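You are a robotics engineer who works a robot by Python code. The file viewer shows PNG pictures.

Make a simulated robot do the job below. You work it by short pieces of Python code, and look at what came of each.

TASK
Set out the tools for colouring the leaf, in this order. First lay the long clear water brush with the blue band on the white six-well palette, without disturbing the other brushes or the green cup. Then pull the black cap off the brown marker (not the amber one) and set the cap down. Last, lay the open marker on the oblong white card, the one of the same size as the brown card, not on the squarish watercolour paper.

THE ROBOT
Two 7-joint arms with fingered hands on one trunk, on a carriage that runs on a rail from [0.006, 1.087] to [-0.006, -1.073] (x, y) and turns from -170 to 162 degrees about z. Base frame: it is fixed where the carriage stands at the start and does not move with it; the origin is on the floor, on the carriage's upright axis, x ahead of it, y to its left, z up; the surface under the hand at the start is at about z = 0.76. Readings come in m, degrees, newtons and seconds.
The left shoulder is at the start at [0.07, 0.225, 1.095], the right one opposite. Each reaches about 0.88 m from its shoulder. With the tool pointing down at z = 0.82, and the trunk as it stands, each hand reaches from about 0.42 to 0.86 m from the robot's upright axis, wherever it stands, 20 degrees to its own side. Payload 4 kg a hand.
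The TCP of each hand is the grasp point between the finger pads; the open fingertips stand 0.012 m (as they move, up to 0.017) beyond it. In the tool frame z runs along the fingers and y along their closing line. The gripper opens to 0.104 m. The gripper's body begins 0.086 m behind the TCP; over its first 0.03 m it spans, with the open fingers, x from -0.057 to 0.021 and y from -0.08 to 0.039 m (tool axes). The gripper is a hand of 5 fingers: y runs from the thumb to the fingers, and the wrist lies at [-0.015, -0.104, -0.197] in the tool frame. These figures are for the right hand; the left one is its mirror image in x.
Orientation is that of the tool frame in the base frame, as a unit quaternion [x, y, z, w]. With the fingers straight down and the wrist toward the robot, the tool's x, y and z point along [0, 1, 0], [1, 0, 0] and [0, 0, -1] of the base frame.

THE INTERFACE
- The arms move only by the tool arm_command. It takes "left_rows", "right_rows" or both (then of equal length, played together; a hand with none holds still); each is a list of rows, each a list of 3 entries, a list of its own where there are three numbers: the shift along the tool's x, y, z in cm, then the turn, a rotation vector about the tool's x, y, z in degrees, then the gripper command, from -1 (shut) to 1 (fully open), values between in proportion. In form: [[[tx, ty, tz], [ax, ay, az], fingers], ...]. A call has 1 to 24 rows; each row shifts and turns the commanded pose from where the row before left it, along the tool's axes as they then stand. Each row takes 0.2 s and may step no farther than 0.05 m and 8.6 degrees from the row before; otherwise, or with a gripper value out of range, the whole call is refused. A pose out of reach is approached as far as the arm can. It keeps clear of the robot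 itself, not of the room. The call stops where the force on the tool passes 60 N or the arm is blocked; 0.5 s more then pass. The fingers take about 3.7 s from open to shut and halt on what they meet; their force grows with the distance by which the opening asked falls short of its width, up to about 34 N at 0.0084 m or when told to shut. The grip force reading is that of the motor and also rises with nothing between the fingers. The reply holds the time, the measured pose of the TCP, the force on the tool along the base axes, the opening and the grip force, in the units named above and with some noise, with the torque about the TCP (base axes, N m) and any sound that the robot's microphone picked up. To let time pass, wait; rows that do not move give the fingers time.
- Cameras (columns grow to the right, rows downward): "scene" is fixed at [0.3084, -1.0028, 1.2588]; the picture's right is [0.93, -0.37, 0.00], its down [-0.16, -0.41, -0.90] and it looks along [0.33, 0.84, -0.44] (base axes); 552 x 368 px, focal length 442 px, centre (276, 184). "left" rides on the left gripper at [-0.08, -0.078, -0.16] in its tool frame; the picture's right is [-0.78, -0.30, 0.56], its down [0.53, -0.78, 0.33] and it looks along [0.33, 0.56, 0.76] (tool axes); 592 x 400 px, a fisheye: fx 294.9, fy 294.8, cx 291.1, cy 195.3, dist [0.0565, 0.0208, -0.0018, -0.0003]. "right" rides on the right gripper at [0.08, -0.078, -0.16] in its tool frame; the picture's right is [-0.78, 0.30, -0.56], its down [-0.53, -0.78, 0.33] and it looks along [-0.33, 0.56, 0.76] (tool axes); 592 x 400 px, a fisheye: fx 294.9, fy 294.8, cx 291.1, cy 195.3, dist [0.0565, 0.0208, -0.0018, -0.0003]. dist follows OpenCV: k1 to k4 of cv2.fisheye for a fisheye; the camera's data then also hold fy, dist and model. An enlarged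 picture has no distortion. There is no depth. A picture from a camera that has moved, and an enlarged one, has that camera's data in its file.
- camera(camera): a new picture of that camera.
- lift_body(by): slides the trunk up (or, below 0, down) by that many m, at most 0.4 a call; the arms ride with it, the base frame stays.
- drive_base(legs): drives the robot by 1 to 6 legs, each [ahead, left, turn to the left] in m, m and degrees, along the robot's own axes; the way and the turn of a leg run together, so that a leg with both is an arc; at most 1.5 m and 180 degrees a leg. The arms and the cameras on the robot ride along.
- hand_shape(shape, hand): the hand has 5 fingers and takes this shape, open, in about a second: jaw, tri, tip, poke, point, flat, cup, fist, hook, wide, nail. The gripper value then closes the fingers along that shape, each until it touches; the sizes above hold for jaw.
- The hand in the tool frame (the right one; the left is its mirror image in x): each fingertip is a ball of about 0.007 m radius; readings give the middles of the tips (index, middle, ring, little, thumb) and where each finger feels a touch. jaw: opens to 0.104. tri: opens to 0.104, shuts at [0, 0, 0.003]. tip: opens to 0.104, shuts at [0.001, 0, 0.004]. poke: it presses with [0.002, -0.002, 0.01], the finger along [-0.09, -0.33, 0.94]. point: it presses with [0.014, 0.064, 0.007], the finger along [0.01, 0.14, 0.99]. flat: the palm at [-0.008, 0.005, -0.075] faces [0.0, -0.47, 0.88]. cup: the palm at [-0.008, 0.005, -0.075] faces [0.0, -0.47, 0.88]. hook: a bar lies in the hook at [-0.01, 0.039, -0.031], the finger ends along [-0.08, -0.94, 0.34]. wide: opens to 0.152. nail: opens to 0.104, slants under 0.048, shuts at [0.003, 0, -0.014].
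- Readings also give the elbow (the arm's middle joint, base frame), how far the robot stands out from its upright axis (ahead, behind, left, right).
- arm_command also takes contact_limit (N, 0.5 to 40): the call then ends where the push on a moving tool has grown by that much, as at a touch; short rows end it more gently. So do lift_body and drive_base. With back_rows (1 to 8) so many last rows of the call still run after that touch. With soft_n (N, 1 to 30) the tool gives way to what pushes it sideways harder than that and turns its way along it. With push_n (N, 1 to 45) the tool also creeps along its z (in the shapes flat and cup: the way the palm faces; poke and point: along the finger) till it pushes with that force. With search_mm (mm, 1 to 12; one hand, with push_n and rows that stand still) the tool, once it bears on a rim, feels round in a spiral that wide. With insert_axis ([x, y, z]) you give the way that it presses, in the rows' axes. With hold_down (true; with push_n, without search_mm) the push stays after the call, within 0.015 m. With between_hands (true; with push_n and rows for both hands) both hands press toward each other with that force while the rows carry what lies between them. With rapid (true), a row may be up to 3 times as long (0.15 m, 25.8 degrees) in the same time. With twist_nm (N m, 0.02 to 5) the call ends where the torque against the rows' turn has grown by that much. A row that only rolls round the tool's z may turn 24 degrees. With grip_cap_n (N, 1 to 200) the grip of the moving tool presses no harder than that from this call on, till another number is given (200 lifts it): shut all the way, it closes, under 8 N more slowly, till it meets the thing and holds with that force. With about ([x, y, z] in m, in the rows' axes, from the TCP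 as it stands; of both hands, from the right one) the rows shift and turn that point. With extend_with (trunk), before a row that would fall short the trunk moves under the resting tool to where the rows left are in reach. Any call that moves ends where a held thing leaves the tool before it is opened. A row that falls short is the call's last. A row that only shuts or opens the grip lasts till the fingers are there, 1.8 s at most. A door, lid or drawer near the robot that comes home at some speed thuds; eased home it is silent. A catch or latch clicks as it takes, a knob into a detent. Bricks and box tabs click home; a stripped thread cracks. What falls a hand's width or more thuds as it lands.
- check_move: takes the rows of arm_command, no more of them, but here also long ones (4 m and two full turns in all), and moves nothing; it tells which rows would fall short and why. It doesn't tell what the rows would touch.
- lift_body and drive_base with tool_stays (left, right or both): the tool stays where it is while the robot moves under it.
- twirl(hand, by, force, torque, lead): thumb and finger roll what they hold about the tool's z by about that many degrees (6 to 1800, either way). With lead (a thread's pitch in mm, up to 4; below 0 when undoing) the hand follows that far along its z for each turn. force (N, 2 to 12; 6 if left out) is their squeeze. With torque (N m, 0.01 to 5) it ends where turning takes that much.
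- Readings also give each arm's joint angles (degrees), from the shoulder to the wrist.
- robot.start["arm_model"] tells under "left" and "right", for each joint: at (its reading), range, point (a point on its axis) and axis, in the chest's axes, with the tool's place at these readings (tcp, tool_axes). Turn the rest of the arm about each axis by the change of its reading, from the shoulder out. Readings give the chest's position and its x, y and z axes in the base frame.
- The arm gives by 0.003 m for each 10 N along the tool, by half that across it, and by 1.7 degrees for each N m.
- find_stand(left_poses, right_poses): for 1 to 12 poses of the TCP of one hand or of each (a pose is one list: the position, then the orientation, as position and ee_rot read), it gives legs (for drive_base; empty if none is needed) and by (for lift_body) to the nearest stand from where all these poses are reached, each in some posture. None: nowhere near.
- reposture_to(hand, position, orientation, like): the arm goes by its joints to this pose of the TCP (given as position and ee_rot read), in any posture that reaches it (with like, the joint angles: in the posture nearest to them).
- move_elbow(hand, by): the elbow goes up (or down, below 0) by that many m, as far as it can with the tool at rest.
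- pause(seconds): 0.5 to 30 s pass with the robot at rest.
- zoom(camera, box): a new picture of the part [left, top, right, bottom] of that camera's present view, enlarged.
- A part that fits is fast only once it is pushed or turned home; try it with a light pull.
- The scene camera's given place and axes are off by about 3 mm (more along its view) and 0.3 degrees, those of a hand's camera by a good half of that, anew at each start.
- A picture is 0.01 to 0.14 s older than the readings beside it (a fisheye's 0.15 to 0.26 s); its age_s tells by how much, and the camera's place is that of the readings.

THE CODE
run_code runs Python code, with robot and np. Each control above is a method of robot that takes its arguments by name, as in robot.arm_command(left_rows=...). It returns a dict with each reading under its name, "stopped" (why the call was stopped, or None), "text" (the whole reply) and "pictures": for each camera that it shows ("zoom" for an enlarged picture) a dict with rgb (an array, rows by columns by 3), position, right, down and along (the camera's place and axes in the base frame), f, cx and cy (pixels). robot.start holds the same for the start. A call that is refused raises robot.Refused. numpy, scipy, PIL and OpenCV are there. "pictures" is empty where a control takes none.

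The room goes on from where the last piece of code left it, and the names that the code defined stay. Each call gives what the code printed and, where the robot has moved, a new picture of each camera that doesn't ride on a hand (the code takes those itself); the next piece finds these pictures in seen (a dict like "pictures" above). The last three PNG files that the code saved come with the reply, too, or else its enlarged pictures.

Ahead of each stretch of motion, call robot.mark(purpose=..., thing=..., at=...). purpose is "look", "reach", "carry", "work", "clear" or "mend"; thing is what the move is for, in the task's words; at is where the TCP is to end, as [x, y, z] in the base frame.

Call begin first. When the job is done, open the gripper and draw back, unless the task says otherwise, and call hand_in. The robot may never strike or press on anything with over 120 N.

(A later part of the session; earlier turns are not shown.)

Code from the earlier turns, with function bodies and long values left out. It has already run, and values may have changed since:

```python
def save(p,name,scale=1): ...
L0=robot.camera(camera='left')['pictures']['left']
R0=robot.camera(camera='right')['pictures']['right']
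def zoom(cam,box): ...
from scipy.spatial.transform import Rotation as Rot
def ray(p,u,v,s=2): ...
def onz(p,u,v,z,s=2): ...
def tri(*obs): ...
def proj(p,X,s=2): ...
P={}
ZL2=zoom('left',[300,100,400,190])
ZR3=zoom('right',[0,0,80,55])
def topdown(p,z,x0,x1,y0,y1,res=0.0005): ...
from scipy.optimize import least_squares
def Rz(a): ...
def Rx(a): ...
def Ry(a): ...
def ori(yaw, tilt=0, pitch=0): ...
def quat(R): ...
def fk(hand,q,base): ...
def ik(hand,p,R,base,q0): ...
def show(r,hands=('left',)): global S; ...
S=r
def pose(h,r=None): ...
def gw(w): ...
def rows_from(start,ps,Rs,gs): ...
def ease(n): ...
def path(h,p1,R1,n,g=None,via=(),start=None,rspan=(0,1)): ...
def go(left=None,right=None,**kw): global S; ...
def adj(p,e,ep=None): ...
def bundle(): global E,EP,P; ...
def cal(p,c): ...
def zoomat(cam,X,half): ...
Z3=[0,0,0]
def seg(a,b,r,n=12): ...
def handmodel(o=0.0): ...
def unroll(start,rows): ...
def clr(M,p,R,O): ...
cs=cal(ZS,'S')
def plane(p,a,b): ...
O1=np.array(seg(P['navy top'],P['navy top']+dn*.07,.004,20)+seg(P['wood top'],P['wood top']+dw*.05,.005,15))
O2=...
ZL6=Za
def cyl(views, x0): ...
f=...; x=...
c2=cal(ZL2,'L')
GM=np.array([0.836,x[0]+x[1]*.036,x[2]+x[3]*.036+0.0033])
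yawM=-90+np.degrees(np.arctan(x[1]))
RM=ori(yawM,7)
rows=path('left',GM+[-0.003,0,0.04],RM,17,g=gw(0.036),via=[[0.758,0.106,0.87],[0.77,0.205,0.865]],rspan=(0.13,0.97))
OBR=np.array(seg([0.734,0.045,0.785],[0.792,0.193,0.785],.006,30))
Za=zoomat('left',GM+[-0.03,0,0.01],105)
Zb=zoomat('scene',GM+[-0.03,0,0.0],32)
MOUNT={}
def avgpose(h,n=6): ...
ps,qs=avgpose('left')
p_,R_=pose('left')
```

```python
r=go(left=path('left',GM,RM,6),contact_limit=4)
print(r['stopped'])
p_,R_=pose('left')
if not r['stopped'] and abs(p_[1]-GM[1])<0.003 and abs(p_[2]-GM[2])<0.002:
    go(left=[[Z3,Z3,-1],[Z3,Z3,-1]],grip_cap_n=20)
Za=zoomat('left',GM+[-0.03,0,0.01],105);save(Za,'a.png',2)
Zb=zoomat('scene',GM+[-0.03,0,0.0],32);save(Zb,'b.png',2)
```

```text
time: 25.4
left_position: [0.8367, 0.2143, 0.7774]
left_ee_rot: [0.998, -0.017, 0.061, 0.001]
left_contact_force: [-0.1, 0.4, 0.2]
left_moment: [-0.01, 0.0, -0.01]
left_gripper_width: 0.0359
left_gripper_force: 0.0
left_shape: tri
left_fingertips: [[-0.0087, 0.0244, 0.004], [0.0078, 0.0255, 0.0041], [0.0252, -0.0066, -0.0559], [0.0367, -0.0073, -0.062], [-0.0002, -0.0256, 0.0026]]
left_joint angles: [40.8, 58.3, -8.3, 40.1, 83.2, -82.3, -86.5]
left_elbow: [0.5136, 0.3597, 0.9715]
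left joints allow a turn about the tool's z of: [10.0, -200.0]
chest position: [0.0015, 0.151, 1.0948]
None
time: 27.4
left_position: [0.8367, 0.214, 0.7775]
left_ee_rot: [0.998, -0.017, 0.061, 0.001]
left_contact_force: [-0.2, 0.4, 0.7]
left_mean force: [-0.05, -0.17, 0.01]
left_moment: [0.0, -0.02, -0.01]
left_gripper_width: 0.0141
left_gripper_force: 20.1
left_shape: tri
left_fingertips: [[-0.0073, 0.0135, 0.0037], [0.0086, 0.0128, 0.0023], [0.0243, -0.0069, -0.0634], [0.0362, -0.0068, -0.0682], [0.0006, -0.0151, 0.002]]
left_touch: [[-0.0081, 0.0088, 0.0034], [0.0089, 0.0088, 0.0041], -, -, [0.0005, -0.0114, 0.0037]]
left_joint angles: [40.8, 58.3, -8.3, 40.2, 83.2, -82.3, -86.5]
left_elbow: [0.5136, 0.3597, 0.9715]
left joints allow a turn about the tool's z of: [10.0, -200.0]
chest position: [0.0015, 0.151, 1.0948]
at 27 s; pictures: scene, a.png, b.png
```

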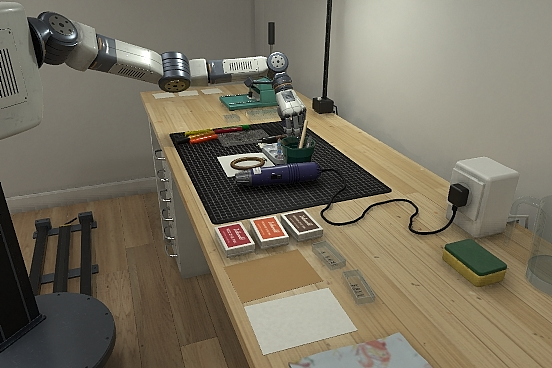

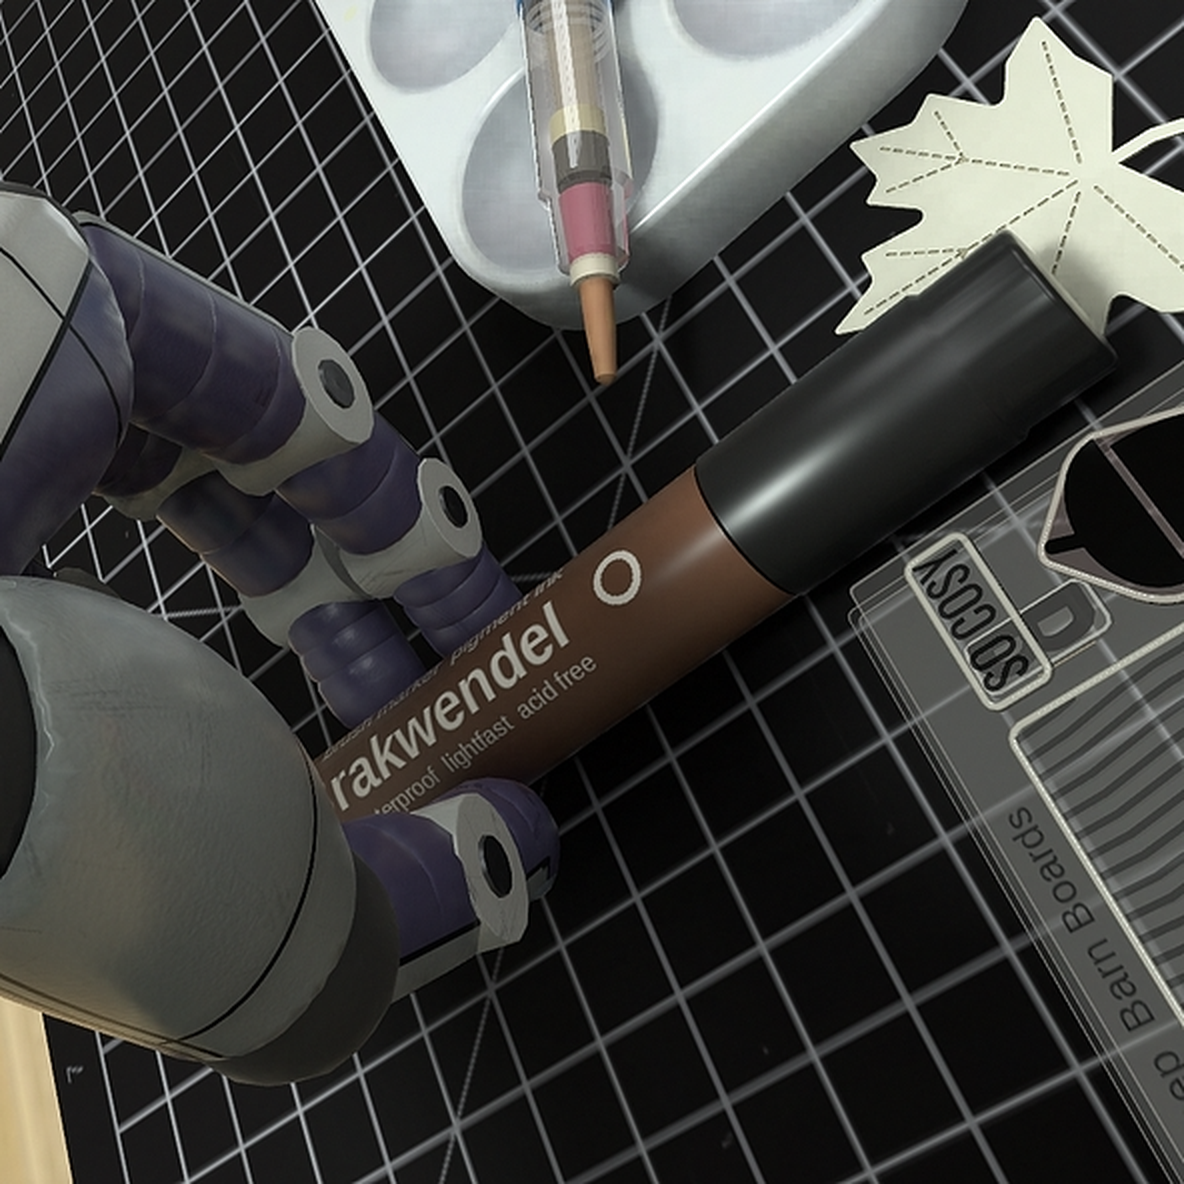

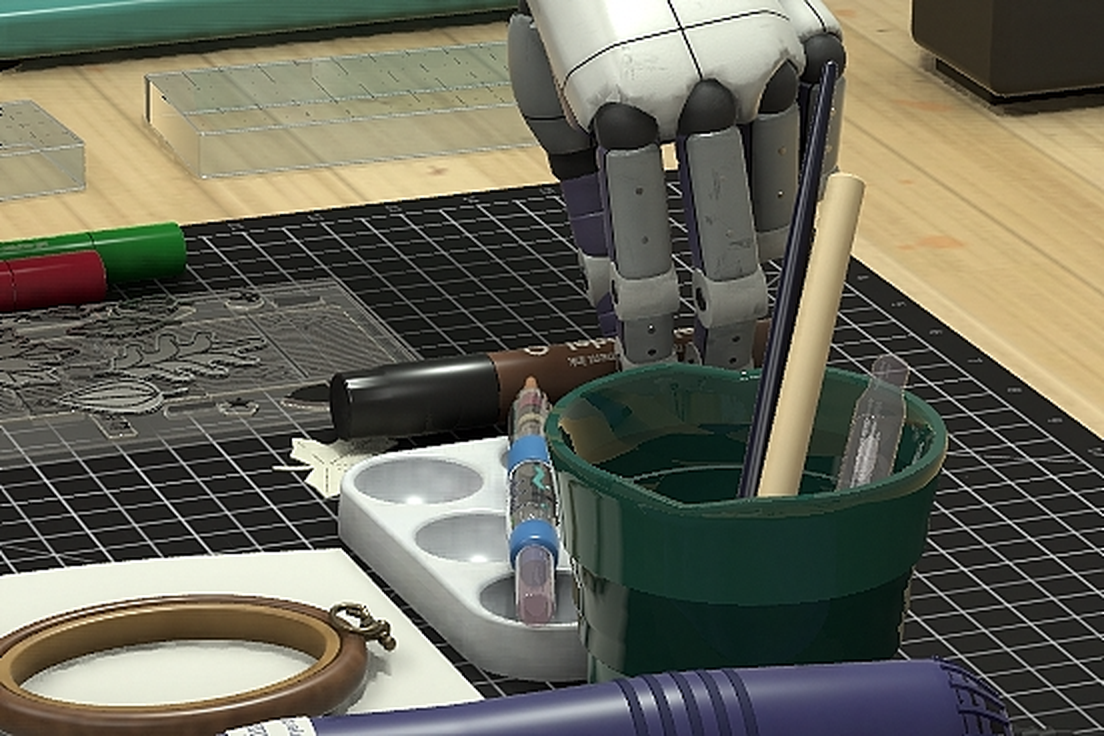

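```python
pG,RG=pose('left');ZG=Za
seam=(onz(Za,694,466,0.7745)+onz(Za,795,597,0.7745))/2;cend=(onz(Za,1005,226,0.775)+onz(Za,1119,363,0.775))/2
print(seam,cend)
seam_t=RG.T@(seam-pG);cend_t=RG.T@(cend-pG);print(seam_t,cend_t)
base=(0.0015,0.151,1.095,-46.3)
HL=handmodel(0.004);HR=handmodel(0.014)*[-1,1,1,1]
def armsph(pts): return np.array(seg(pts[1],pts[3],.055,8)+seg(pts[3],pts[5],.05,8))
def world(M,p,R): return np.c_[M[:,:3]@R.T+p,M[:,3]]
def dist(A,B): return (np.linalg.norm(A[:,None,:3]-B[None,:,:3],axis=2)-A[:,3:4]-B[None,:,3]).min()
qL=np.array(S['left_joint angles']);qR=np.array(S['right_joint angles'])
def track(h,start,rows,q):
    for p,R in unroll(start,rows): q,e=ik(h,p,R,base,q)
    return q,e
for yaw,pl,pr,pos in[(-30,0,55,[.60,-.06,.91]),(-40,0,55,[.59,-.07,.91]),(-30,0,45,[.60,-.06,.91]),(-30,60,5,[.60,-.07,.91]),(-20,0,55,[.59,-.06,.91]),(-20,60,5,[.59,-.07,.93])]:
    pL=np.array(pos);RL=ori(yaw,7,pl);cap=pL+RL@(seam_t*0.53+cend_t*0.47);RR=ori(yaw,7,pr);pR=cap-RR@[0,-.001,.003]
    rl=path('left',pL,RL,12);rr=path('right',pR,RR,12)
    a,ea=track('left',pose('left'),rl,qL);b,eb=track('right',pose('right'),rr,qR)
    A=fk('left',a,base)[2];B=fk('right',b,base)[2]
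    print(yaw,pl,pr,a.round(0),round(ea,1),A[3],b.round(0),round(eb,1),B[3])
    print('   hands',round(dist(world(HL,pL,RL),world(HR,pR,RR))*1000),'cams',round(dist(world(HL[-6:],pL,RL),world(HR,pR,RR))*1000),round(dist(world(HL,pL,RL),world(HR[-6:],pR,RR))*1000),'arm',round(dist(armsph(A),np.r_[armsph(B),world(HR,pR,RR)])*1000))
    print('   ',robot.check_move(left_rows=rl,right_rows=rr)['text'].split('left fingertips')[0])
```

```text
[0.7884 0.2151 0.7745] [0.7447 0.2154 0.775 ]
[-0.0483  0.0006 -0.0029] [-0.0916  0.0017 -0.0087]
-30 0 55 [  45.   36.  -26.  113.   24. -111.   39.] 0.0 [0.4967 0.2354 0.9084] [ 113.  -23. -137.   91. -164.   76.  -32.] 19.7 [ 0.1925 -0.1641  1.1994]
   hands 27 cams 29 59 arm 43
    right hand would fall short: row 10, 11, 12 (row 10: the arm would meet the robot's body; short by 0.01 m and 1.0 degrees; another posture of the arm reaches the last pose; with extend_with the robot looks for a place from which the rows are in reach)

-40 0 55 [  44.   37.  -25.  114.   29. -107.   33.] 0.0 [0.4977 0.2421 0.9094] [ 105.  -22. -133.   90. -164.   89.  -39.] 0.0 [ 0.1981 -0.1759  1.1636]
   hands 27 cams 29 59 arm 33
    right hand would fall short: row 12 (row 12: the arm would meet the robot's body; short by 0.008 m and 1.0 degrees; another posture of the arm reaches the last pose; with extend_with the robot looks for a place from which the rows are in reach)

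-30 0 45 [  45.   36.  -26.  113.   24. -111.   39.] 0.0 [0.4967 0.2354 0.9084] [ 110.  -17. -131.   91. -164.   69.  -40.] 0.0 [ 0.1815 -0.1963  1.1921]
   hands 23 cams 23 34 arm 22
    every row is in reach

-30 60 5 [  1. -23.  11. 125. -19. -22. -10.] 0.0 [0.136  0.1486 0.781 ] [  74.  -10.  -68.   71. -146.   79. -121.] 0.0 [ 0.1641 -0.2342  1.0099]
   hands 30 cams 62 37 arm 121
    every row is in reach

-20 0 55 [  51.   39.  -36.  113.   27. -115.   56.] 0.0 [0.5138 0.2377 0.9373] [ 119.  -23. -139.   93. -164.   68.  -28.] 52.5 [ 0.1836 -0.1554  1.2295]
   hands 27 cams 29 59 arm 74
    right hand would fall short: row 8, 9, 10, 11, 12 (row 8: joint 5 at its end (1 is at the shoulder); short by 0.041 m and 5.0 degrees; another posture of the arm reaches the last pose; with extend_with the robot looks for a place from which the rows are in reach)

-20 60 5 [  2. -23.   2. 124. -60. -29.  24.] 0.0 [0.1373 0.1431 0.7826] [  75.   -8.  -65.   71. -139.   75. -134.] 0.0 [ 0.1595 -0.2445  1.0179]
   hands 30 cams 62 37 arm 121
    every row is in reach
at 27 s; pictures: scene
```

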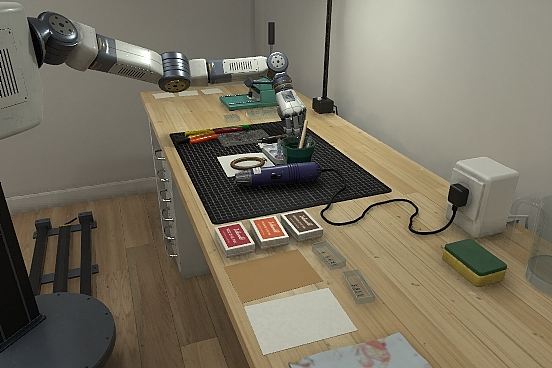

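```python
ax_t=(cend_t-np.array([0,-0.0013,0.003]));ax_t/=np.linalg.norm(ax_t);print(ax_t)
def endon(pL,RL,roll=0):
    a=RL@ax_t;z=-a;x=np.cross([0,0,1.],z);x/=np.linalg.norm(x);y=np.cross(z,x)
    RR=np.array([x,y,z]).T@Rz(roll);g=pL+RL@cend_t-a*0.020
    return g-RR@[0,0.0005,0.0035],RR
for yaw,tl,roll,pos in[(-92,-15,0,[.65,-.11,.90]),(-92,-25,0,[.65,-.11,.89]),(-100,-20,0,[.64,-.13,.90]),(-92,-20,25,[.64,-.12,.90]),(-92,-20,-25,[.64,-.12,.90])]:
    pL=np.array(pos);RL=ori(yaw,tl);pR,RR=endon(pL,RL,roll)
    rl=path('left',pL,RL,12);rr=path('right',pR,RR,12)
    a,ea=track('left',pose('left'),rl,qL);b,eb=track('right',pose('right'),rr,qR)
    A=fk('left',a,base)[2];B=fk('right',b,base)[2]
    print(yaw,tl,roll,pR,a.round(0),round(ea,1),A[3],b.round(0),round(eb,1),B[3],B[5])
    print('   hands',round(dist(world(HL,pL,RL),world(HR,pR,RR))*1000),'cams',round(dist(world(HL[-6:],pL,RL),world(HR,pR,RR))*1000),round(dist(world(HL,pL,RL),world(HR[-6:],pR,RR))*1000),'arm',round(dist(armsph(A),np.r_[armsph(B),world(HR,pR,RR)])*1000))
    p2=pR-RR[:,2]*0.06
    rr2=path('right',p2,RR,3,start=(pR,RR))+path('right',[.54,-.155,.79],ori(-5),8,start=(p2,RR))
    b2,e2=track('right',(pR,RR),rr2,b);print('   set down',b2.round(0),round(e2,1))
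    print('   ',robot.check_move(left_rows=rl+[[Z3,Z3,-1]]*11,right_rows=rr+rr2)['text'].split('left fingertips')[0])
```

```text
[-0.9914  0.0323 -0.1269]
-92 -15 0 [ 0.5788 -0.1087  0.9254] [ 57.  35. -22.  67.  76. -93. -28.] 0.0 [0.5211 0.2094 0.9587] [  33.   -4.  -48.   84. -164.    5. -172.] 28.1 [ 0.0514 -0.1718  0.8204] [ 0.3598 -0.1525  0.9061]
   hands 41 cams 82 148 arm 133
   set down [  56.   -7.  -59.   69. -147.   70. -161.] 0.0
    right hand would fall short: row 7, 8, 9, 10, 11, 12, 13, 14, 15, 16, 17, 18, 19, 20 (row 7: joint 5 at its end (1 is at the shoulder); short by 0.024 m and 3.0 degrees; another posture of the arm reaches the last pose; with extend_with the robot looks for a place from which the rows are in reach)

-92 -25 0 [ 0.5843 -0.1089  0.9274] [ 60.  33. -21.  56.  80. -97. -29.] 0.0 [0.5207 0.1921 0.9648] [  36.   -6.  -46.   87. -164.   20. -172.] 21.1 [ 0.0666 -0.1722  0.8303] [ 0.3643 -0.1468  0.9468]
   hands 41 cams 82 148 arm 126
   set down [  53.  -10.  -53.   69. -152.   72. -165.] 0.0
    right hand would fall short: row 8, 9, 10, 11, 12, 13, 14, 15, 16, 17, 18, 19 (row 8: joint 5 at its end (1 is at the shoulder); short by 0.032 m and 4.0 degrees; another posture of the arm reaches the last pose; with extend_with the robot looks for a place from which the rows are in reach)

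-100 -20 0 [ 0.5722 -0.1192  0.9315] [ 63.  30. -24.  55.  79. -99. -36.] 0.0 [0.5202 0.1698 0.9772] [  34.   -4.  -44.   88. -164.   15. -172.] 58.0 [ 0.051  -0.1735  0.8209] [ 0.3507 -0.1644  0.9345]
   hands 41 cams 82 148 arm 120
   set down [  82.   -2.  -97.   69. -119.   50. -140.] 0.0
    right hand would fall short: row 7, 8, 9, 10, 11, 12, 13, 14, 15, 16, 17, 18, 19 (row 7: joint 5 at its end (1 is at the shoulder); short by 0.017 m and 2.0 degrees; another posture of the arm reaches the last pose; with extend_with the robot looks for a place from which the rows are in reach)

-92 -20 25 [ 0.5713 -0.1186  0.9316] [ 59.  33. -22.  64.  78. -95. -26.] 0.0 [0.5197 0.1966 0.9604] [ 120.  -23. -139.   94. -164.   71.   -9.] 61.6 [ 0.1816 -0.1532  1.2353] [ 0.3524 -0.0526  0.9833]
   hands 39 cams 85 149 arm 138
   set down [  84.   -2. -101.   69. -116.   48. -138.] 0.0
    right hand would fall short: row 8, 9, 10, 11, 12, 13, 14, 15, 16, 17, 18, 19 (row 8: joint 5 at its end (1 is at the shoulder); short by 0.053 m and 7.0 degrees; another posture of the arm reaches the last pose; with extend_with the robot looks for a place from which the rows are in reach)

-92 -20 -25 [ 0.5713 -0.119   0.9316] [ 59.  33. -22.  64.  78. -95. -26.] 0.0 [0.5197 0.1966 0.9604] [  50.    7.  -64.   87. -164.    7. -171.] 0.0 [ 0.0531 -0.2648  0.884 ] [ 0.3556 -0.177   0.9435]
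   hands 45 cams 83 146 arm 126
   set down [  58.   -6.  -62.   69. -145.   68. -159.] 0.0
    every row is in reach
at 27 s; pictures: scene
```

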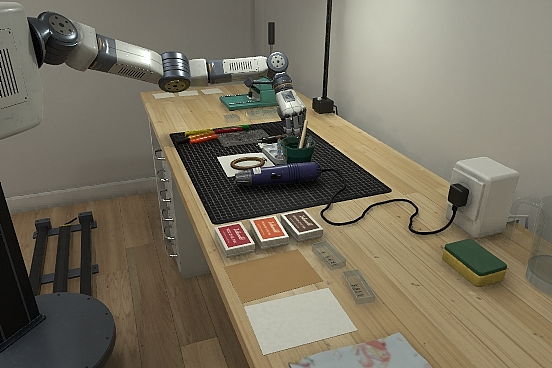

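```python
for yaw,tl,roll,pos in[(-92,-35,-35,[.62,-.12,.88]),(-80,-35,-25,[.62,-.11,.88]),(-80,-45,-25,[.61,-.11,.88]),(-70,-35,-15,[.61,-.10,.88]),(-70,-45,-10,[.60,-.10,.88]),(-80,-25,-40,[.63,-.11,.89])]:
    pL=np.array(pos);RL=ori(yaw,tl);pR,RR=endon(pL,RL,roll)
    rl=path('left',pL,RL,12);rr=path('right',pR,RR,12)
    a,ea=track('left',pose('left'),rl,qL);b,eb=track('right',pose('right'),rr,qR)
    A=fk('left',a,base)[2];B=fk('right',b,base)[2]
    print(yaw,tl,roll,pR,a.round(0),round(ea,1),A[3],A[5],b.round(0),round(eb,1),B[3],B[5])
    print('   hands',round(dist(world(HL,pL,RL),world(HR,pR,RR))*1000),'cams',round(dist(world(HL[-6:],pL,RL),world(HR,pR,RR))*1000),round(dist(world(HL,pL,RL),world(HR[-6:],pR,RR))*1000),'arm',round(dist(armsph(A),np.r_[armsph(B),world(HR,pR,RR)])*1000),'brushes',round(dist(np.r_[armsph(A),world(HL,pL,RL)],np.r_[O1,O2])*1000))
    p2=pR-RR[:,2]*0.06
    rr2=path('right',p2,RR,3,start=(pR,RR))+path('right',[.54,-.16,.79],ori(10),8,start=(p2,RR))
    b2,e2=track('right',(pR,RR),rr2,b);print('   set down',b2.round(0),round(e2,1))
    print('   ',robot.check_move(left_rows=rl+[[Z3,Z3,-1]]*11,right_rows=rr+rr2)['text'].split('left fingertips')[0])
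```

```text
-92 -35 -35 [ 0.5619 -0.1194  0.9283] [ 58.  31. -20.  54.  85. -99. -25.] 0.0 [0.5134 0.1824 0.9534] [ 0.749 -0.02   1.033] [  74.   12.  -85.   87. -138.   13. -172.] 0.0 [ 0.073  -0.3262  1.006 ] [ 0.3648 -0.1933  1.004 ]
   hands 45 cams 82 144 arm 120 brushes 97
   set down [  76.   -0.  -88.   64. -111.   50. -168.] 0.0
    every row is in reach

-80 -35 -25 [ 0.563  -0.1215  0.9283] [ 50.  35. -17.  68.  85. -91. -12.] 0.0 [0.5078 0.2255 0.9281] [0.7254 0.0147 1.033 ] [  86.   12. -101.   82. -124.   -6. -167.] 0.0 [ 0.0824 -0.3327  1.0664] [ 0.375  -0.2223  0.9956]
   hands 46 cams 82 145 arm 138 brushes 85
   set down [  85.   -1. -103.   64.  -98.   40. -165.] 0.0
    every row is in reach

-80 -45 -25 [ 0.5621 -0.1199  0.9376] [ 49.  34. -15.  63.  90. -93. -11.] 0.0 [0.5041 0.2188 0.9231] [0.7397 0.0189 1.0089] [ 105.    4. -122.   80. -111.  -12. -155.] 0.0 [ 0.11   -0.3002  1.1742] [ 0.3894 -0.2191  1.0395]
   hands 46 cams 82 145 arm 137 brushes 76
   set down [  96.   -6. -122.   64.  -78.   27. -166.] 0.0
    right hand would fall short: row 22, 23 (row 22: joint 3, 5 at its end (1 is at the shoulder); short by 0.023 m and 6.0 degrees; another posture of the arm reaches the last pose; with extend_with the robot looks for a place from which the rows are in reach)

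-70 -35 -15 [ 0.5558 -0.1211  0.9282] [ 42.  40. -15.  81.  83. -84.   1.] 0.0 [0.4984 0.265  0.9101] [0.6921 0.0411 1.033 ] [  91.   11. -111.   79. -123.  -17. -155.] 0.0 [ 0.0879 -0.3302  1.0958] [ 0.3766 -0.2403  0.9891]
   hands 43 cams 83 147 arm 145 brushes 82
   set down [  94.   -5. -119.   64.  -82.   30. -165.] 0.0
    every row is in reach

-70 -45 -10 [ 0.5545 -0.1179  0.9376] [ 40.  38. -12.  77.  90. -84.   1.] 0.0 [0.4925 0.2638 0.9013] [0.7053 0.0495 1.0089] [ 105.    5. -123.   81. -109.  -15. -150.] 0.0 [ 0.1052 -0.3056  1.1707] [ 0.3833 -0.2264  1.0322]
   hands 43 cams 82 147 arm 145 brushes 79
   set down [ 109.  -14. -147.   72. -164.   -5.  -57.] 35.4
    right hand would fall short: row 22, 23 (row 22: joint 3, 5 at its end (1 is at the shoulder); short by 0.022 m and 5.0 degrees; another posture of the arm reaches the last pose; with extend_with the robot looks for a place from which the rows are in reach)

-80 -25 -40 [ 0.5657 -0.1229  0.9275] [ 51.  37. -19.  73.  79. -89. -12.] 0.0 [0.5124 0.2304 0.9356] [0.7073 0.0097 1.0624] [  85.   11. -104.   76. -141.  -20. -166.] 0.0 [ 0.0862 -0.3292  1.06  ] [ 0.3825 -0.2428  0.9733]
   hands 44 cams 82 143 arm 141 brushes 93
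   set down [  89.   -2. -109.   64.  -92.   36. -164.] 0.0
    every row is in reach
at 27 s; pictures: scene
```

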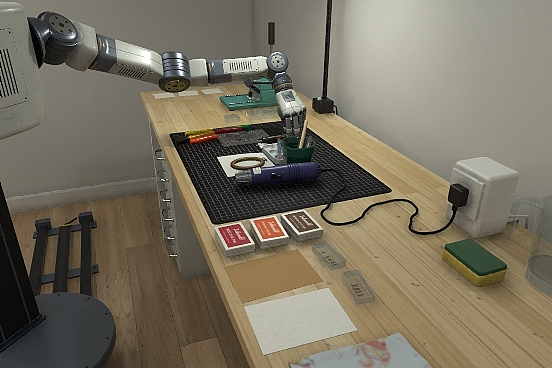

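```python
def ikz(hand,p,R,q0,ez):
    def f(q):
        a,b,pts=fk(hand,q,base)
        return np.r_[(a-p)*1000,Rot.from_matrix(b@R.T).as_rotvec()*300,(pts[3,2]-ez)*30,(q-q0)*0.002]
    s=least_squares(f,q0);return s.x,np.linalg.norm(s.fun[:6])
R_r=pose('right')[1]
for yaw in(-55,-70,-85):
  for tl in(-35,-50):
    for roll in(-50,-75):
        pL=np.array([.59,-.11,.88]);RL=ori(yaw,tl);pR,RR=endon(pL,RL,roll)
        a,ea=ikz('left',pL,RL,qL,.94);b,eb=ikz('right',pR,RR,np.array([74,0,-68,71,-146,60,-130.]),1.0)
        A=fk('left',a,base)[2];B=fk('right',b,base)[2]
        print(yaw,tl,roll,a.round(0),b.round(0),round(ea+eb,1),'turn',round(np.degrees(Rot.from_matrix(RR@R_r.T).magnitude())),'hands',round(dist(world(HL,pL,RL),world(HR,pR,RR))*1000),'cams',round(dist(world(HL[-6:],pL,RL),world(HR,pR,RR))*1000),'br',round(dist(np.r_[armsph(A),world(HL,pL,RL)],np.r_[O1,O2])*1000))
```

```text
-55 -35 -50 [ 40.  52. -28.  96.  82. -63.  25.] [  72.   -3.  -60.   41. -232.  -76. -116.] 0.0 turn 138 hands 44 cams 84 br 100
-55 -35 -75 [ 40.  52. -28.  96.  82. -63.  25.] [  75.  -21.   -8.   22. -291. -103. -140.] 0.1 turn 161 hands 41 cams 88 br 100
-55 -50 -50 [ 37.  54. -30.  89. 100. -56.  17.] [  75.  -23.   -8.   26. -295.  -97. -108.] 0.1 turn 137 hands 44 cams 84 br 77
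-55 -50 -75 [ 37.  54. -30.  89. 100. -56.  17.] [  90.  -23.  -87.    7.  -40.   97. -316.] 18.0 turn 161 hands 41 cams 88 br 77
-70 -35 -50 [ 45.  47. -29.  85.  92. -73.   5.] [  73.   10.  -75.   69. -406.   46.   76.] 0.0 turn 125 hands 44 cams 84 br 102
-70 -35 -75 [ 45.  47. -29.  85.  92. -73.   5.] [  72.    2.  -64.   59. -242.  -68. -117.] 0.0 turn 147 hands 41 cams 88 br 102
-70 -50 -50 [ 45.  48. -31.  76. 108. -72.   0.] [  72.   -2.  -58.   58. -255.  -66.  -83.] 0.0 turn 123 hands 44 cams 84 br 73
-70 -50 -75 [ 45.  48. -31.  76. 108. -72.   0.] [  69.  -24.  -12.   40. -122.  101. -292.] 0.0 turn 146 hands 41 cams 88 br 73
-85 -35 -50 [ 51.  40. -27.  72.  94. -87. -12.] [  73.   15.  -79.   86.  -72.   24. -252.] 0.0 turn 111 hands 44 cams 84 br 102
-85 -35 -75 [ 51.  40. -27.  72.  94. -87. -12.] [  73.    9.  -72.   77. -251.  -46.  -96.] 0.0 turn 134 hands 41 cams 88 br 102
-85 -50 -50 [ 52.  37. -27.  60. 104. -91. -13.] [  72.    5.  -66.   75.  -86.   48. -238.] 0.0 turn 108 hands 44 cams 84 br 70
-85 -50 -75 [ 52.  37. -27.  60. 104. -91. -13.] [  72.   -5.  -55.   61.  -87.   72. -266.] 0.0 turn 132 hands 41 cams 88 br 70
at 27 s; pictures: none, as the robot has not moved
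```

```python
for yaw in(-35,-50,-65,-80):
  for tl in(-35,-48):
    for roll in(50,70,90):
        pL=np.array([.59,-.11,.88]);RL=ori(yaw,tl);pR,RR=endon(pL,RL,roll)
        a,ea=ikz('left',pL,RL,qL,.94);b,eb=ikz('right',pR,RR,np.array([74,0,-68,71,-146,60,-130.]),1.0)
        A=fk('left',a,base)[2];B=fk('right',b,base)[2]
        print(yaw,tl,roll,a.round(0),b.round(0),round(ea+eb,1),'turn',round(np.degrees(Rot.from_matrix(RR@R_r.T).magnitude())),'hands',round(dist(world(HL,pL,RL),world(HR,pR,RR))*1000),'cams',round(dist(world(HL[-6:],pL,RL),world(HR,pR,RR))*1000),'br',round(dist(np.r_[armsph(A),world(HL,pL,RL)],np.r_[O1,O2])*1000))
```

```text
-35 -35 50 [ 35.  55. -29. 108.  60. -60.  57.] [  73.   12.  -78.   70.  -60.   25. -195.] 0.0 turn 71 hands 40 cams 91 br 96
-35 -35 70 [ 35.  55. -29. 108.  60. -60.  57.] [  73.   13.  -76.   77. -100.   28. -140.] 0.0 turn 58 hands 39 cams 98 br 96
-35 -35 90 [ 35.  55. -29. 108.  60. -60.  57.] [  73.   10.  -73.   80. -118.   43. -108.] 0.0 turn 50 hands 39 cams 98 br 96
-35 -48 50 [ 29.  58. -27. 106.  71. -45.  54.] [  72.    6.  -68.   70.  -91.   41. -176.] 0.0 turn 64 hands 39 cams 90 br 79
-35 -48 70 [ 29.  58. -27. 106.  71. -45.  54.] [  72.    6.  -67.   76. -114.   47. -139.] 0.0 turn 49 hands 39 cams 97 br 79
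-35 -48 90 [ 29.  58. -27. 106.  71. -45.  54.] [  72.    2.  -65.   77. -127.   61. -115.] 0.0 turn 38 hands 39 cams 99 br 79
-50 -35 50 [ 38.  53. -28.  99.  77. -61.  32.] [  73.   17.  -83.   87. -135.   18. -114.] 0.0 turn 61 hands 40 cams 91 br 98
-50 -35 70 [ 38.  53. -28.  99.  77. -61.  32.] [  73.   15.  -80.   91. -145.   36.  -89.] 0.0 turn 51 hands 39 cams 98 br 98
-50 -35 90 [ 38.  53. -28.  99.  77. -61.  32.] [  73.   11.  -77.   91. -142.   53.  -76.] 0.0 turn 48 hands 39 cams 98 br 98
-50 -48 50 [ 35.  55. -28.  94.  93. -52.  26.] [  73.   10.  -73.   84. -125.   39. -134.] 0.0 turn 52 hands 39 cams 90 br 79
-50 -48 70 [ 35.  55. -28.  94.  93. -52.  26.] [  73.    7.  -71.   87. -137.   54. -108.] 0.0 turn 40 hands 39 cams 97 br 79
-50 -48 90 [ 35.  55. -28.  94.  93. -52.  26.] [  73.    2.  -68.   85. -141.   70.  -91.] 0.0 turn 35 hands 39 cams 99 br 79
-65 -35 50 [ 43.  49. -29.  88.  89. -69.  11.] [  73.   15.  -86.   98. -171.   39.  -75.] 0.0 turn 53 hands 40 cams 91 br 102
-65 -35 70 [ 43.  49. -29.  88.  89. -69.  11.] [  73.   11.  -84.   99. -164.   56.  -65.] 0.0 turn 48 hands 39 cams 98 br 102
-65 -35 90 [ 43.  49. -29.  88.  89. -69.  11.] [  73.    7.  -79.   96. -156.   70.  -55.] 0.0 turn 50 hands 39 cams 98 br 102
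-65 -48 50 [ 43.  50. -31.  82. 104. -66.   6.] [  73.    9.  -76.   93. -150.   52. -103.] 0.0 turn 42 hands 39 cams 90 br 80
-65 -48 70 [ 43.  50. -31.  82. 104. -66.   6.] [  73.    4.  -74.   92. -152.   68.  -86.] 0.0 turn 35 hands 39 cams 97 br 80
-65 -48 90 [ 43.  50. -31.  82. 104. -66.   6.] [  73.   -2.  -71.   88. -151.   83.  -73.] 0.0 turn 38 hands 39 cams 99 br 80
-80 -35 50 [ 49.  43. -28.  76.  94. -82.  -7.] [  74.    9.  -89.  102. -179.   64.  -63.] 0.0 turn 49 hands 40 cams 91 br 103
-80 -35 70 [ 49.  43. -28.  76.  94. -82.  -7.] [  74.    4.  -86.  100. -171.   77.  -53.] 0.0 turn 49 hands 39 cams 98 br 103
-80 -35 90 [ 49.  43. -28.  76.  94. -82.  -7.] [  73.   -1.  -82.   96. -162.   88.  -42.] 0.0 turn 56 hands 39 cams 98 br 103
-80 -48 50 [ 50.  42. -29.  67. 105. -84.  -8.] [  73.    3.  -79.   96. -163.   70.  -85.] 0.0 turn 36 hands 39 cams 90 br 74
-80 -48 70 [ 50.  42. -29.  67. 105. -84.  -8.] [  73.   -3.  -76.   92. -161.   84.  -72.] 0.0 turn 36 hands 39 cams 97 br 74
-80 -48 90 [ 50.  42. -29.  67. 105. -84.  -8.] [  72.   -9.  -72.   85. -159.   96.  -60.] 0.0 turn 46 hands 39 cams 99 br 74
at 27 s; pictures: none, as the robot has not moved
```

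```python
pL=np.array([.59,-.11,.895]);RL=ori(-50,-42);pR,RR=endon(pL,RL,85);pRa=pR-RR[:,2]*0.052
rl=path('left',pL,RL,22,via=[[0.836,0.218,0.93],[0.70,0.22,0.93],[0.63,0.02,0.91]],rspan=(0.12,1))
rr=path('right',pRa,RR,22,g=gw(0.040),via=[pRa-RR[:,2]*0.10])
MK=np.array(seg(cend_t,cend_t-ax_t*0.133,.011,14))
a=qL;b=qR
for (p,R),(p2,R2),r_ in zip(unroll(pose('left'),rl),unroll(pose('right'),rr),rl):
    a,e=ik('left',p,R,base,a);A=fk('left',a,base)[2]
    print(p,p2,[round(clr(np.r_[HL,MK],p,R,O)*1000) for O in(O1,O2,OBR)],round(dist(world(np.r_[HL,MK],p,R),world(HR,p2,R2))*1000),A[3].round(2),round(np.linalg.norm(r_[0]),1),round(np.linalg.norm(r_[1]),1))
print(robot.check_move(left_rows=rl+[[Z3,Z3,-1]],right_rows=rr+[[[0,0,5.2],Z3,gw(.04)]])['text'])
```

```text
[0.8367 0.2141 0.7808] [ 0.1354 -0.4577  1.0647] [102, 131, 7] 864 [0.51 0.36 0.97] 0.3 0.0
[0.8363 0.2143 0.7897] [ 0.1425 -0.4526  1.0647] [100, 130, 6] 856 [0.51 0.36 0.97] 0.9 0.0
[0.8349 0.2146 0.8041] [ 0.154  -0.4442  1.0647] [98, 129, 11] 841 [0.51 0.37 0.98] 1.4 0.0
[0.8309 0.2148 0.8237] [ 0.17   -0.4327  1.0645] [96, 129, 26] 820 [0.51 0.37 0.98] 2.0 0.0
[0.8219 0.2139 0.8477] [ 0.1905 -0.418   1.0642] [90, 131, 46] 790 [0.51 0.38 0.99] 2.6 1.5
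[0.805  0.2096 0.8726] [ 0.2149 -0.4003  1.0637] [85, 134, 69] 750 [0.51 0.4  0.99] 3.0 4.3
[0.7829 0.2001 0.8914] [ 0.2393 -0.3827  1.0628] [82, 131, 85] 706 [0.5  0.41 0.99] 3.0 4.3
[0.7591 0.1853 0.9035] [ 0.2637 -0.365   1.0617] [82, 125, 91] 659 [0.49 0.42 0.99] 3.1 4.3
[0.736  0.1664 0.9103] [ 0.288  -0.3473  1.0602] [80, 116, 95] 600 [0.49 0.42 0.98] 3.1 4.3
[0.7147 0.1447 0.9137] [ 0.3123 -0.3295  1.0583] [74, 105, 99] 539 [0.48 0.43 0.98] 3.1 4.3
[0.6955 0.121  0.9147] [ 0.3365 -0.3118  1.056 ] [72, 95, 100] 478 [0.48 0.42 0.97] 3.1 4.3
[0.6781 0.0958 0.9143] [ 0.3607 -0.294   1.0531] [76, 81, 101] 417 [0.48 0.42 0.96] 3.1 4.3
[0.6623 0.0696 0.9129] [ 0.3848 -0.2762  1.0496] [84, 70, 101] 358 [0.48 0.41 0.95] 3.1 4.3
[0.6481 0.0425 0.9109] [ 0.4087 -0.2584  1.0453] [95, 65, 100] 300 [0.48 0.4  0.94] 3.1 4.3
[0.6352 0.0149 0.9084] [ 0.4325 -0.2407  1.04  ] [106, 65, 104] 242 [0.48 0.39 0.93] 3.1 4.3
[ 0.6234 -0.0132  0.9056] [ 0.4559 -0.2229  1.0334] [118, 71, 116] 186 [0.48 0.37 0.92] 3.1 4.3
[ 0.6126 -0.0417  0.9026] [ 0.4788 -0.2053  1.0249] [129, 74, 132] 131 [0.48 0.35 0.91] 3.1 4.3
[ 0.6042 -0.0657  0.9   ] [ 0.4972 -0.1909  1.0156] [139, 81, 146] 86 [0.48 0.34 0.91] 2.6 3.6
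[ 0.598  -0.0847  0.8979] [ 0.5108 -0.1799  1.0064] [145, 89, 154] 54 [0.48 0.33 0.9 ] 2.0 2.8
[ 0.5936 -0.0984  0.8963] [ 0.5196 -0.1725  0.9981] [150, 94, 161] 33 [0.48 0.32 0.9 ] 1.4 2.0
[ 0.591  -0.1068  0.8954] [ 0.5244 -0.1682  0.9921] [154, 98, 166] 23 [0.48 0.31 0.89] 0.9 1.3
[ 0.59  -0.11   0.895] [ 0.526  -0.1667  0.9897] [155, 99, 168] 20 [0.48 0.31 0.89] 0.3 0.5
every row is in reach
left fingertips at the last pose, as now bent (base frame): [[0.592, -0.126, 0.897], [0.602, -0.118, 0.887], [0.632, -0.066, 0.925], [0.641, -0.059, 0.921], [0.579, -0.1, 0.893]]
right fingertips at the last pose, as now bent (base frame): [[0.598, -0.18, 0.955], [0.59, -0.19, 0.943], [0.58, -0.202, 0.935], [0.562, -0.217, 0.94], [0.509, -0.104, 0.945]]
at 27 s; pictures: scene
```

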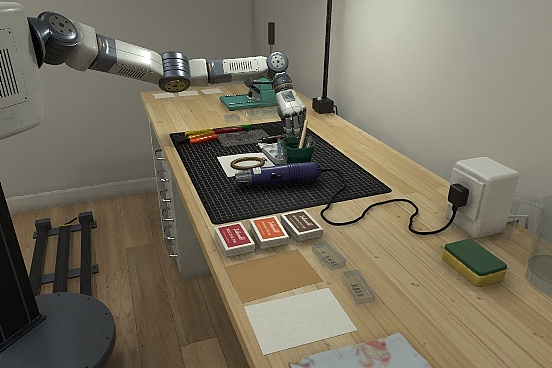

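```python
robot.mark(purpose='reach',thing='black cap of the brown marker',at=pR.tolist())
robot.hand_shape(shape='tri',hand='right')
robot.mark(purpose='carry',thing='brown marker',at=pL.tolist())
go(left=rl,right=rr)
p_,R_=pose('left');ce=p_+R_@cend_t;print(ce)
Za=zoomat('left',ce,110);save(Za,'a.png',2)
Zb=zoomat('right',ce,80);save(Zb,'b.png',2)
Zc=zoomat('scene',ce,45);save(Zc,'c.png',2)
```

```text
time: 33.2
left_position: [0.5905, -0.1106, 0.8939]
left_ee_rot: [0.879, 0.316, -0.335, 0.124]
left_contact_force: [0.2, -0.2, -0.4]
left_moment: [0.0, -0.04, 0.01]
left_gripper_width: 0.0134
left_gripper_force: 20.0
left_shape: tri
left_fingertips: [[-0.0083, 0.0135, 0.0041], [0.0086, 0.0133, 0.0043], [0.0253, -0.0033, -0.0651], [0.0375, -0.0053, -0.0704], [0.0, -0.0162, 0.0012]]
left_touch: [[-0.0083, 0.0089, 0.0049], [0.0092, 0.0085, 0.0057], -, -, [0.0003, -0.0106, 0.0025]]
left_joint angles: [32.0, 44.9, -13.3, 97.0, 77.0, -68.6, 28.0]
left_elbow: [0.4855, 0.3133, 0.8961]
right_position: [0.5265, -0.1667, 0.9896]
right_ee_rot: [0.857, 0.379, 0.33, -0.113]
right_contact_force: [-0.3, -0.3, 0.0]
right_moment: [0.01, -0.03, -0.01]
right_gripper_width: 0.0392
right_gripper_force: 0.1
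right_shape: tri
right_fingertips: [[0.0082, 0.0267, 0.0041], [-0.0096, 0.0274, 0.0038], [-0.0253, -0.0069, -0.0553], [-0.0365, -0.0081, -0.0611], [-0.001, -0.0275, 0.0022]]
right_joint angles: [72.5, 9.9, -63.7, 93.1, -137.1, 66.1, -93.9]
right_elbow: [0.0807, -0.3175, 1.0058]
left joints allow a turn about the tool's z of: [110.0, -160.0]
right joints allow a turn about the tool's z of: [110.0, -50.0]
chest position: [0.0015, 0.1509, 1.0952]
[ 0.5433 -0.1514  0.9615]
at 33 s; pictures: scene, a.png, b.png, c.png
```

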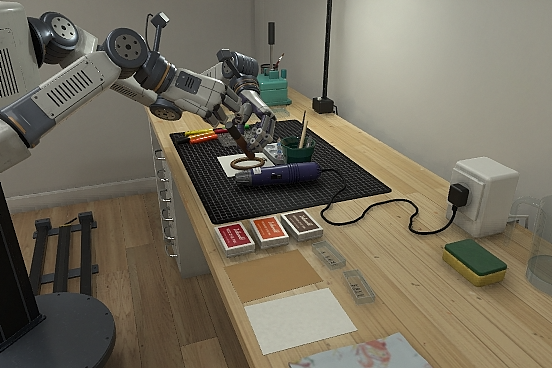

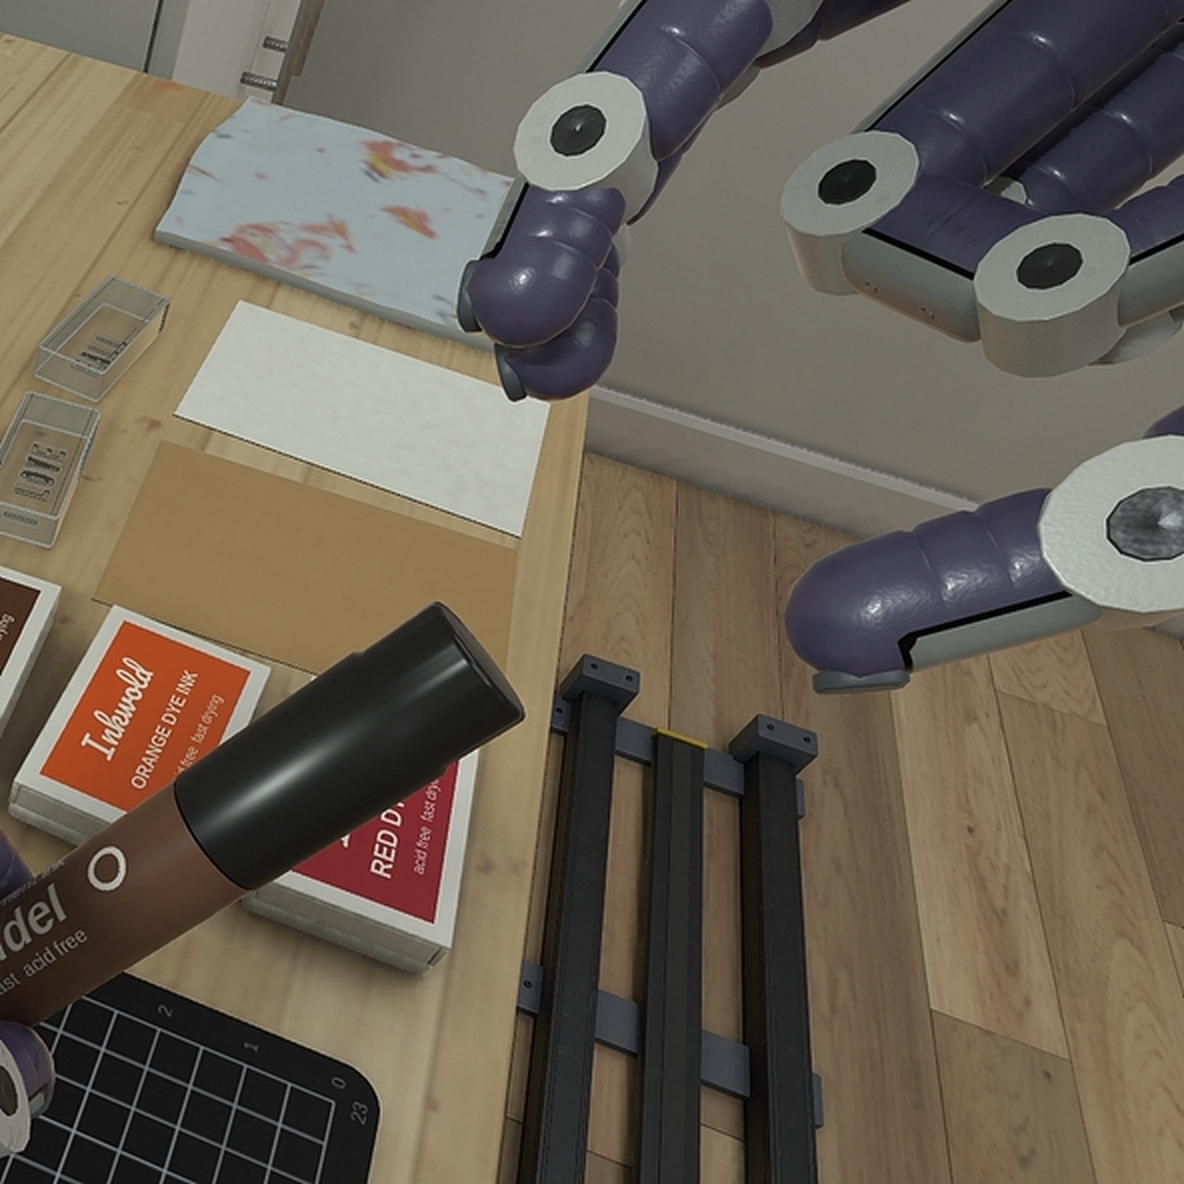

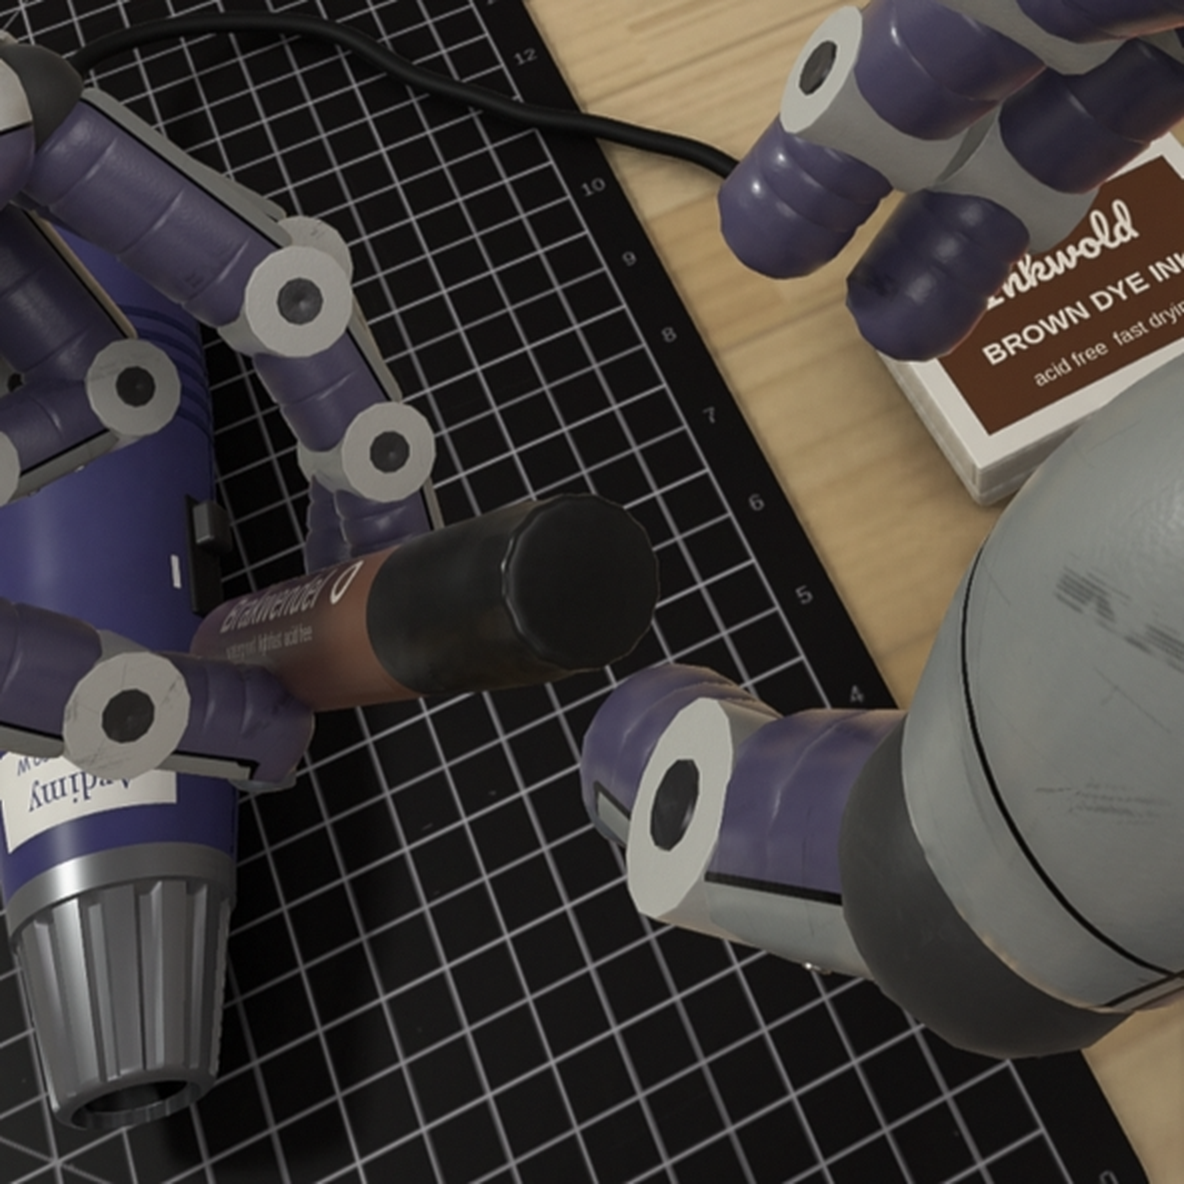

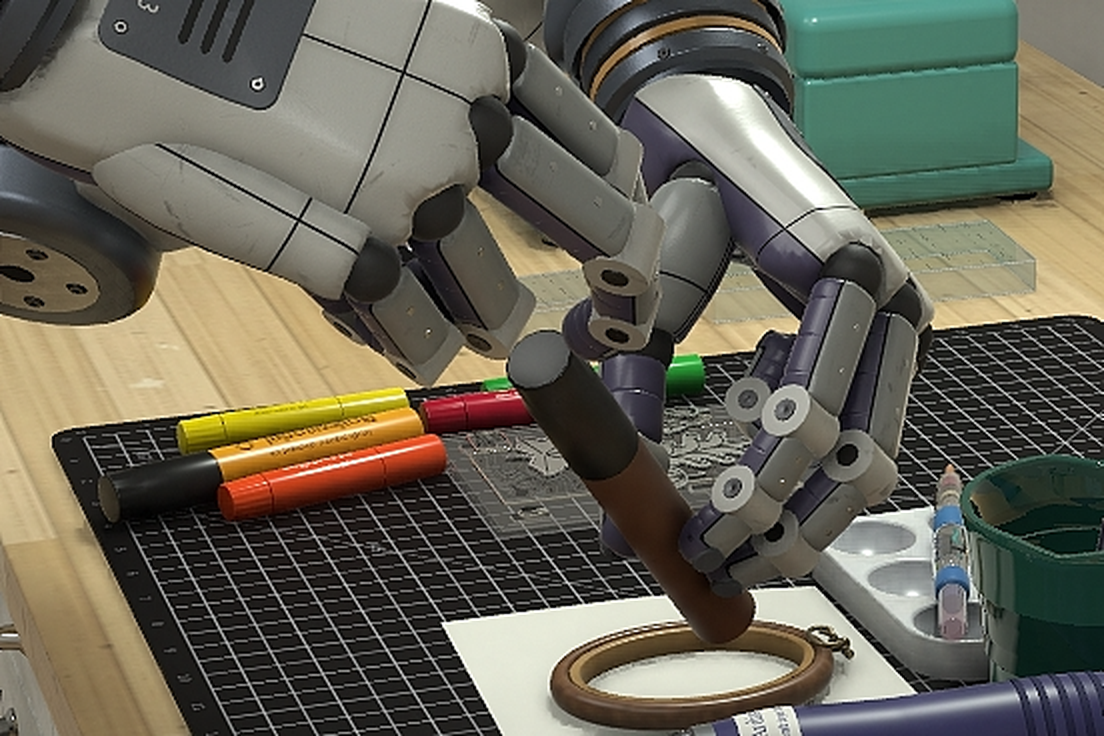

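```python
def cyl2(views,A0,D0,r0):
    u_=np.cross(D0,[0,0,1.]);u_/=np.linalg.norm(u_);v_=np.cross(D0,u_)
    def un(x):
        D=D0+x[2]*u_+x[3]*v_;return A0+x[0]*u_+x[1]*v_,D/np.linalg.norm(D)
    def f(x):
        A,D=un(x);r=[]
        for p,prs in views:
            for a,b in prs:
                o,d=ray(p,*a);d2=ray(p,*b)[1];n=np.cross(d,D);n2=np.cross(d2,D)
                r.append(((A-o)@n/np.linalg.norm(n)+(A-o)@n2/np.linalg.norm(n2))/2)
        return np.array(r)*1000
    s=least_squares(f,np.zeros(4));return (*un(s.x),s.fun)
ce,e=tri((Za,484,660),(Zb,585,580),(Zc,538,359));print(ce,e)
A,D,f=cyl2([(Za,[((176,782),(254,891)),((434,602),(522,722))]),(Zb,[((400,542),(425,698)),((560,494),(600,669)),((300,577),(330,710))]),(Zc,[((584,481),(640,440)),((509,378),(563,337)),((700,635),(750,596))])],ce,R_@ax_t,.01)
print(A,D,f)
print('in left',R_.T@(ce-p_),R_.T@D,cend_t,ax_t)
p2,R2=pose('right');print('in right',R2.T@(ce-p2),R2.T@D)
tp=np.array(S['right_fingertips'])@R2.T+p2
print([proj(Za,t) for t in tp[[0,1,4]]],[proj(Zb,t) for t in tp[[0,1,4]]])
print(R2.T@(tri((Za,525,290),(Zb,783,218))[0]-p2),R2.T@(tri((Za,565,350),(Zb,908,300))[0]-p2),R2.T@(tri((Za,850,618),(Zb,650,755))[0]-p2))
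```

```text
[ 0.5414 -0.1457  0.9631] [1. 1. 1.]
[ 0.5415 -0.1463  0.9628] [-0.5091 -0.3712  0.7766] [ 0.0726  0.1459 -0.1754 -0.4928  0.02   -0.251  -0.2363  0.0428]
in left [-0.091  -0.0039 -0.0114] [-0.9867 -0.0346 -0.1591] [-0.0916  0.0017 -0.0087] [-0.9914  0.0323 -0.1269]
in right [ 0.0022 -0.0051  0.0365] [ 0.0405 -0.0699 -0.9967]
[array([531.3996, 308.6408]), array([558.9457, 362.3545]), array([874.854 , 625.0851])] [array([797.6117, 226.0667]), array([929.2432, 304.1043]), array([708.3461, 757.6418])]
[0.0106 0.0271 0.0038] [-0.0063  0.0261  0.0028] [ 0.0038 -0.0278  0.0043]
at 33 s; pictures: none, as the robot has not moved
```

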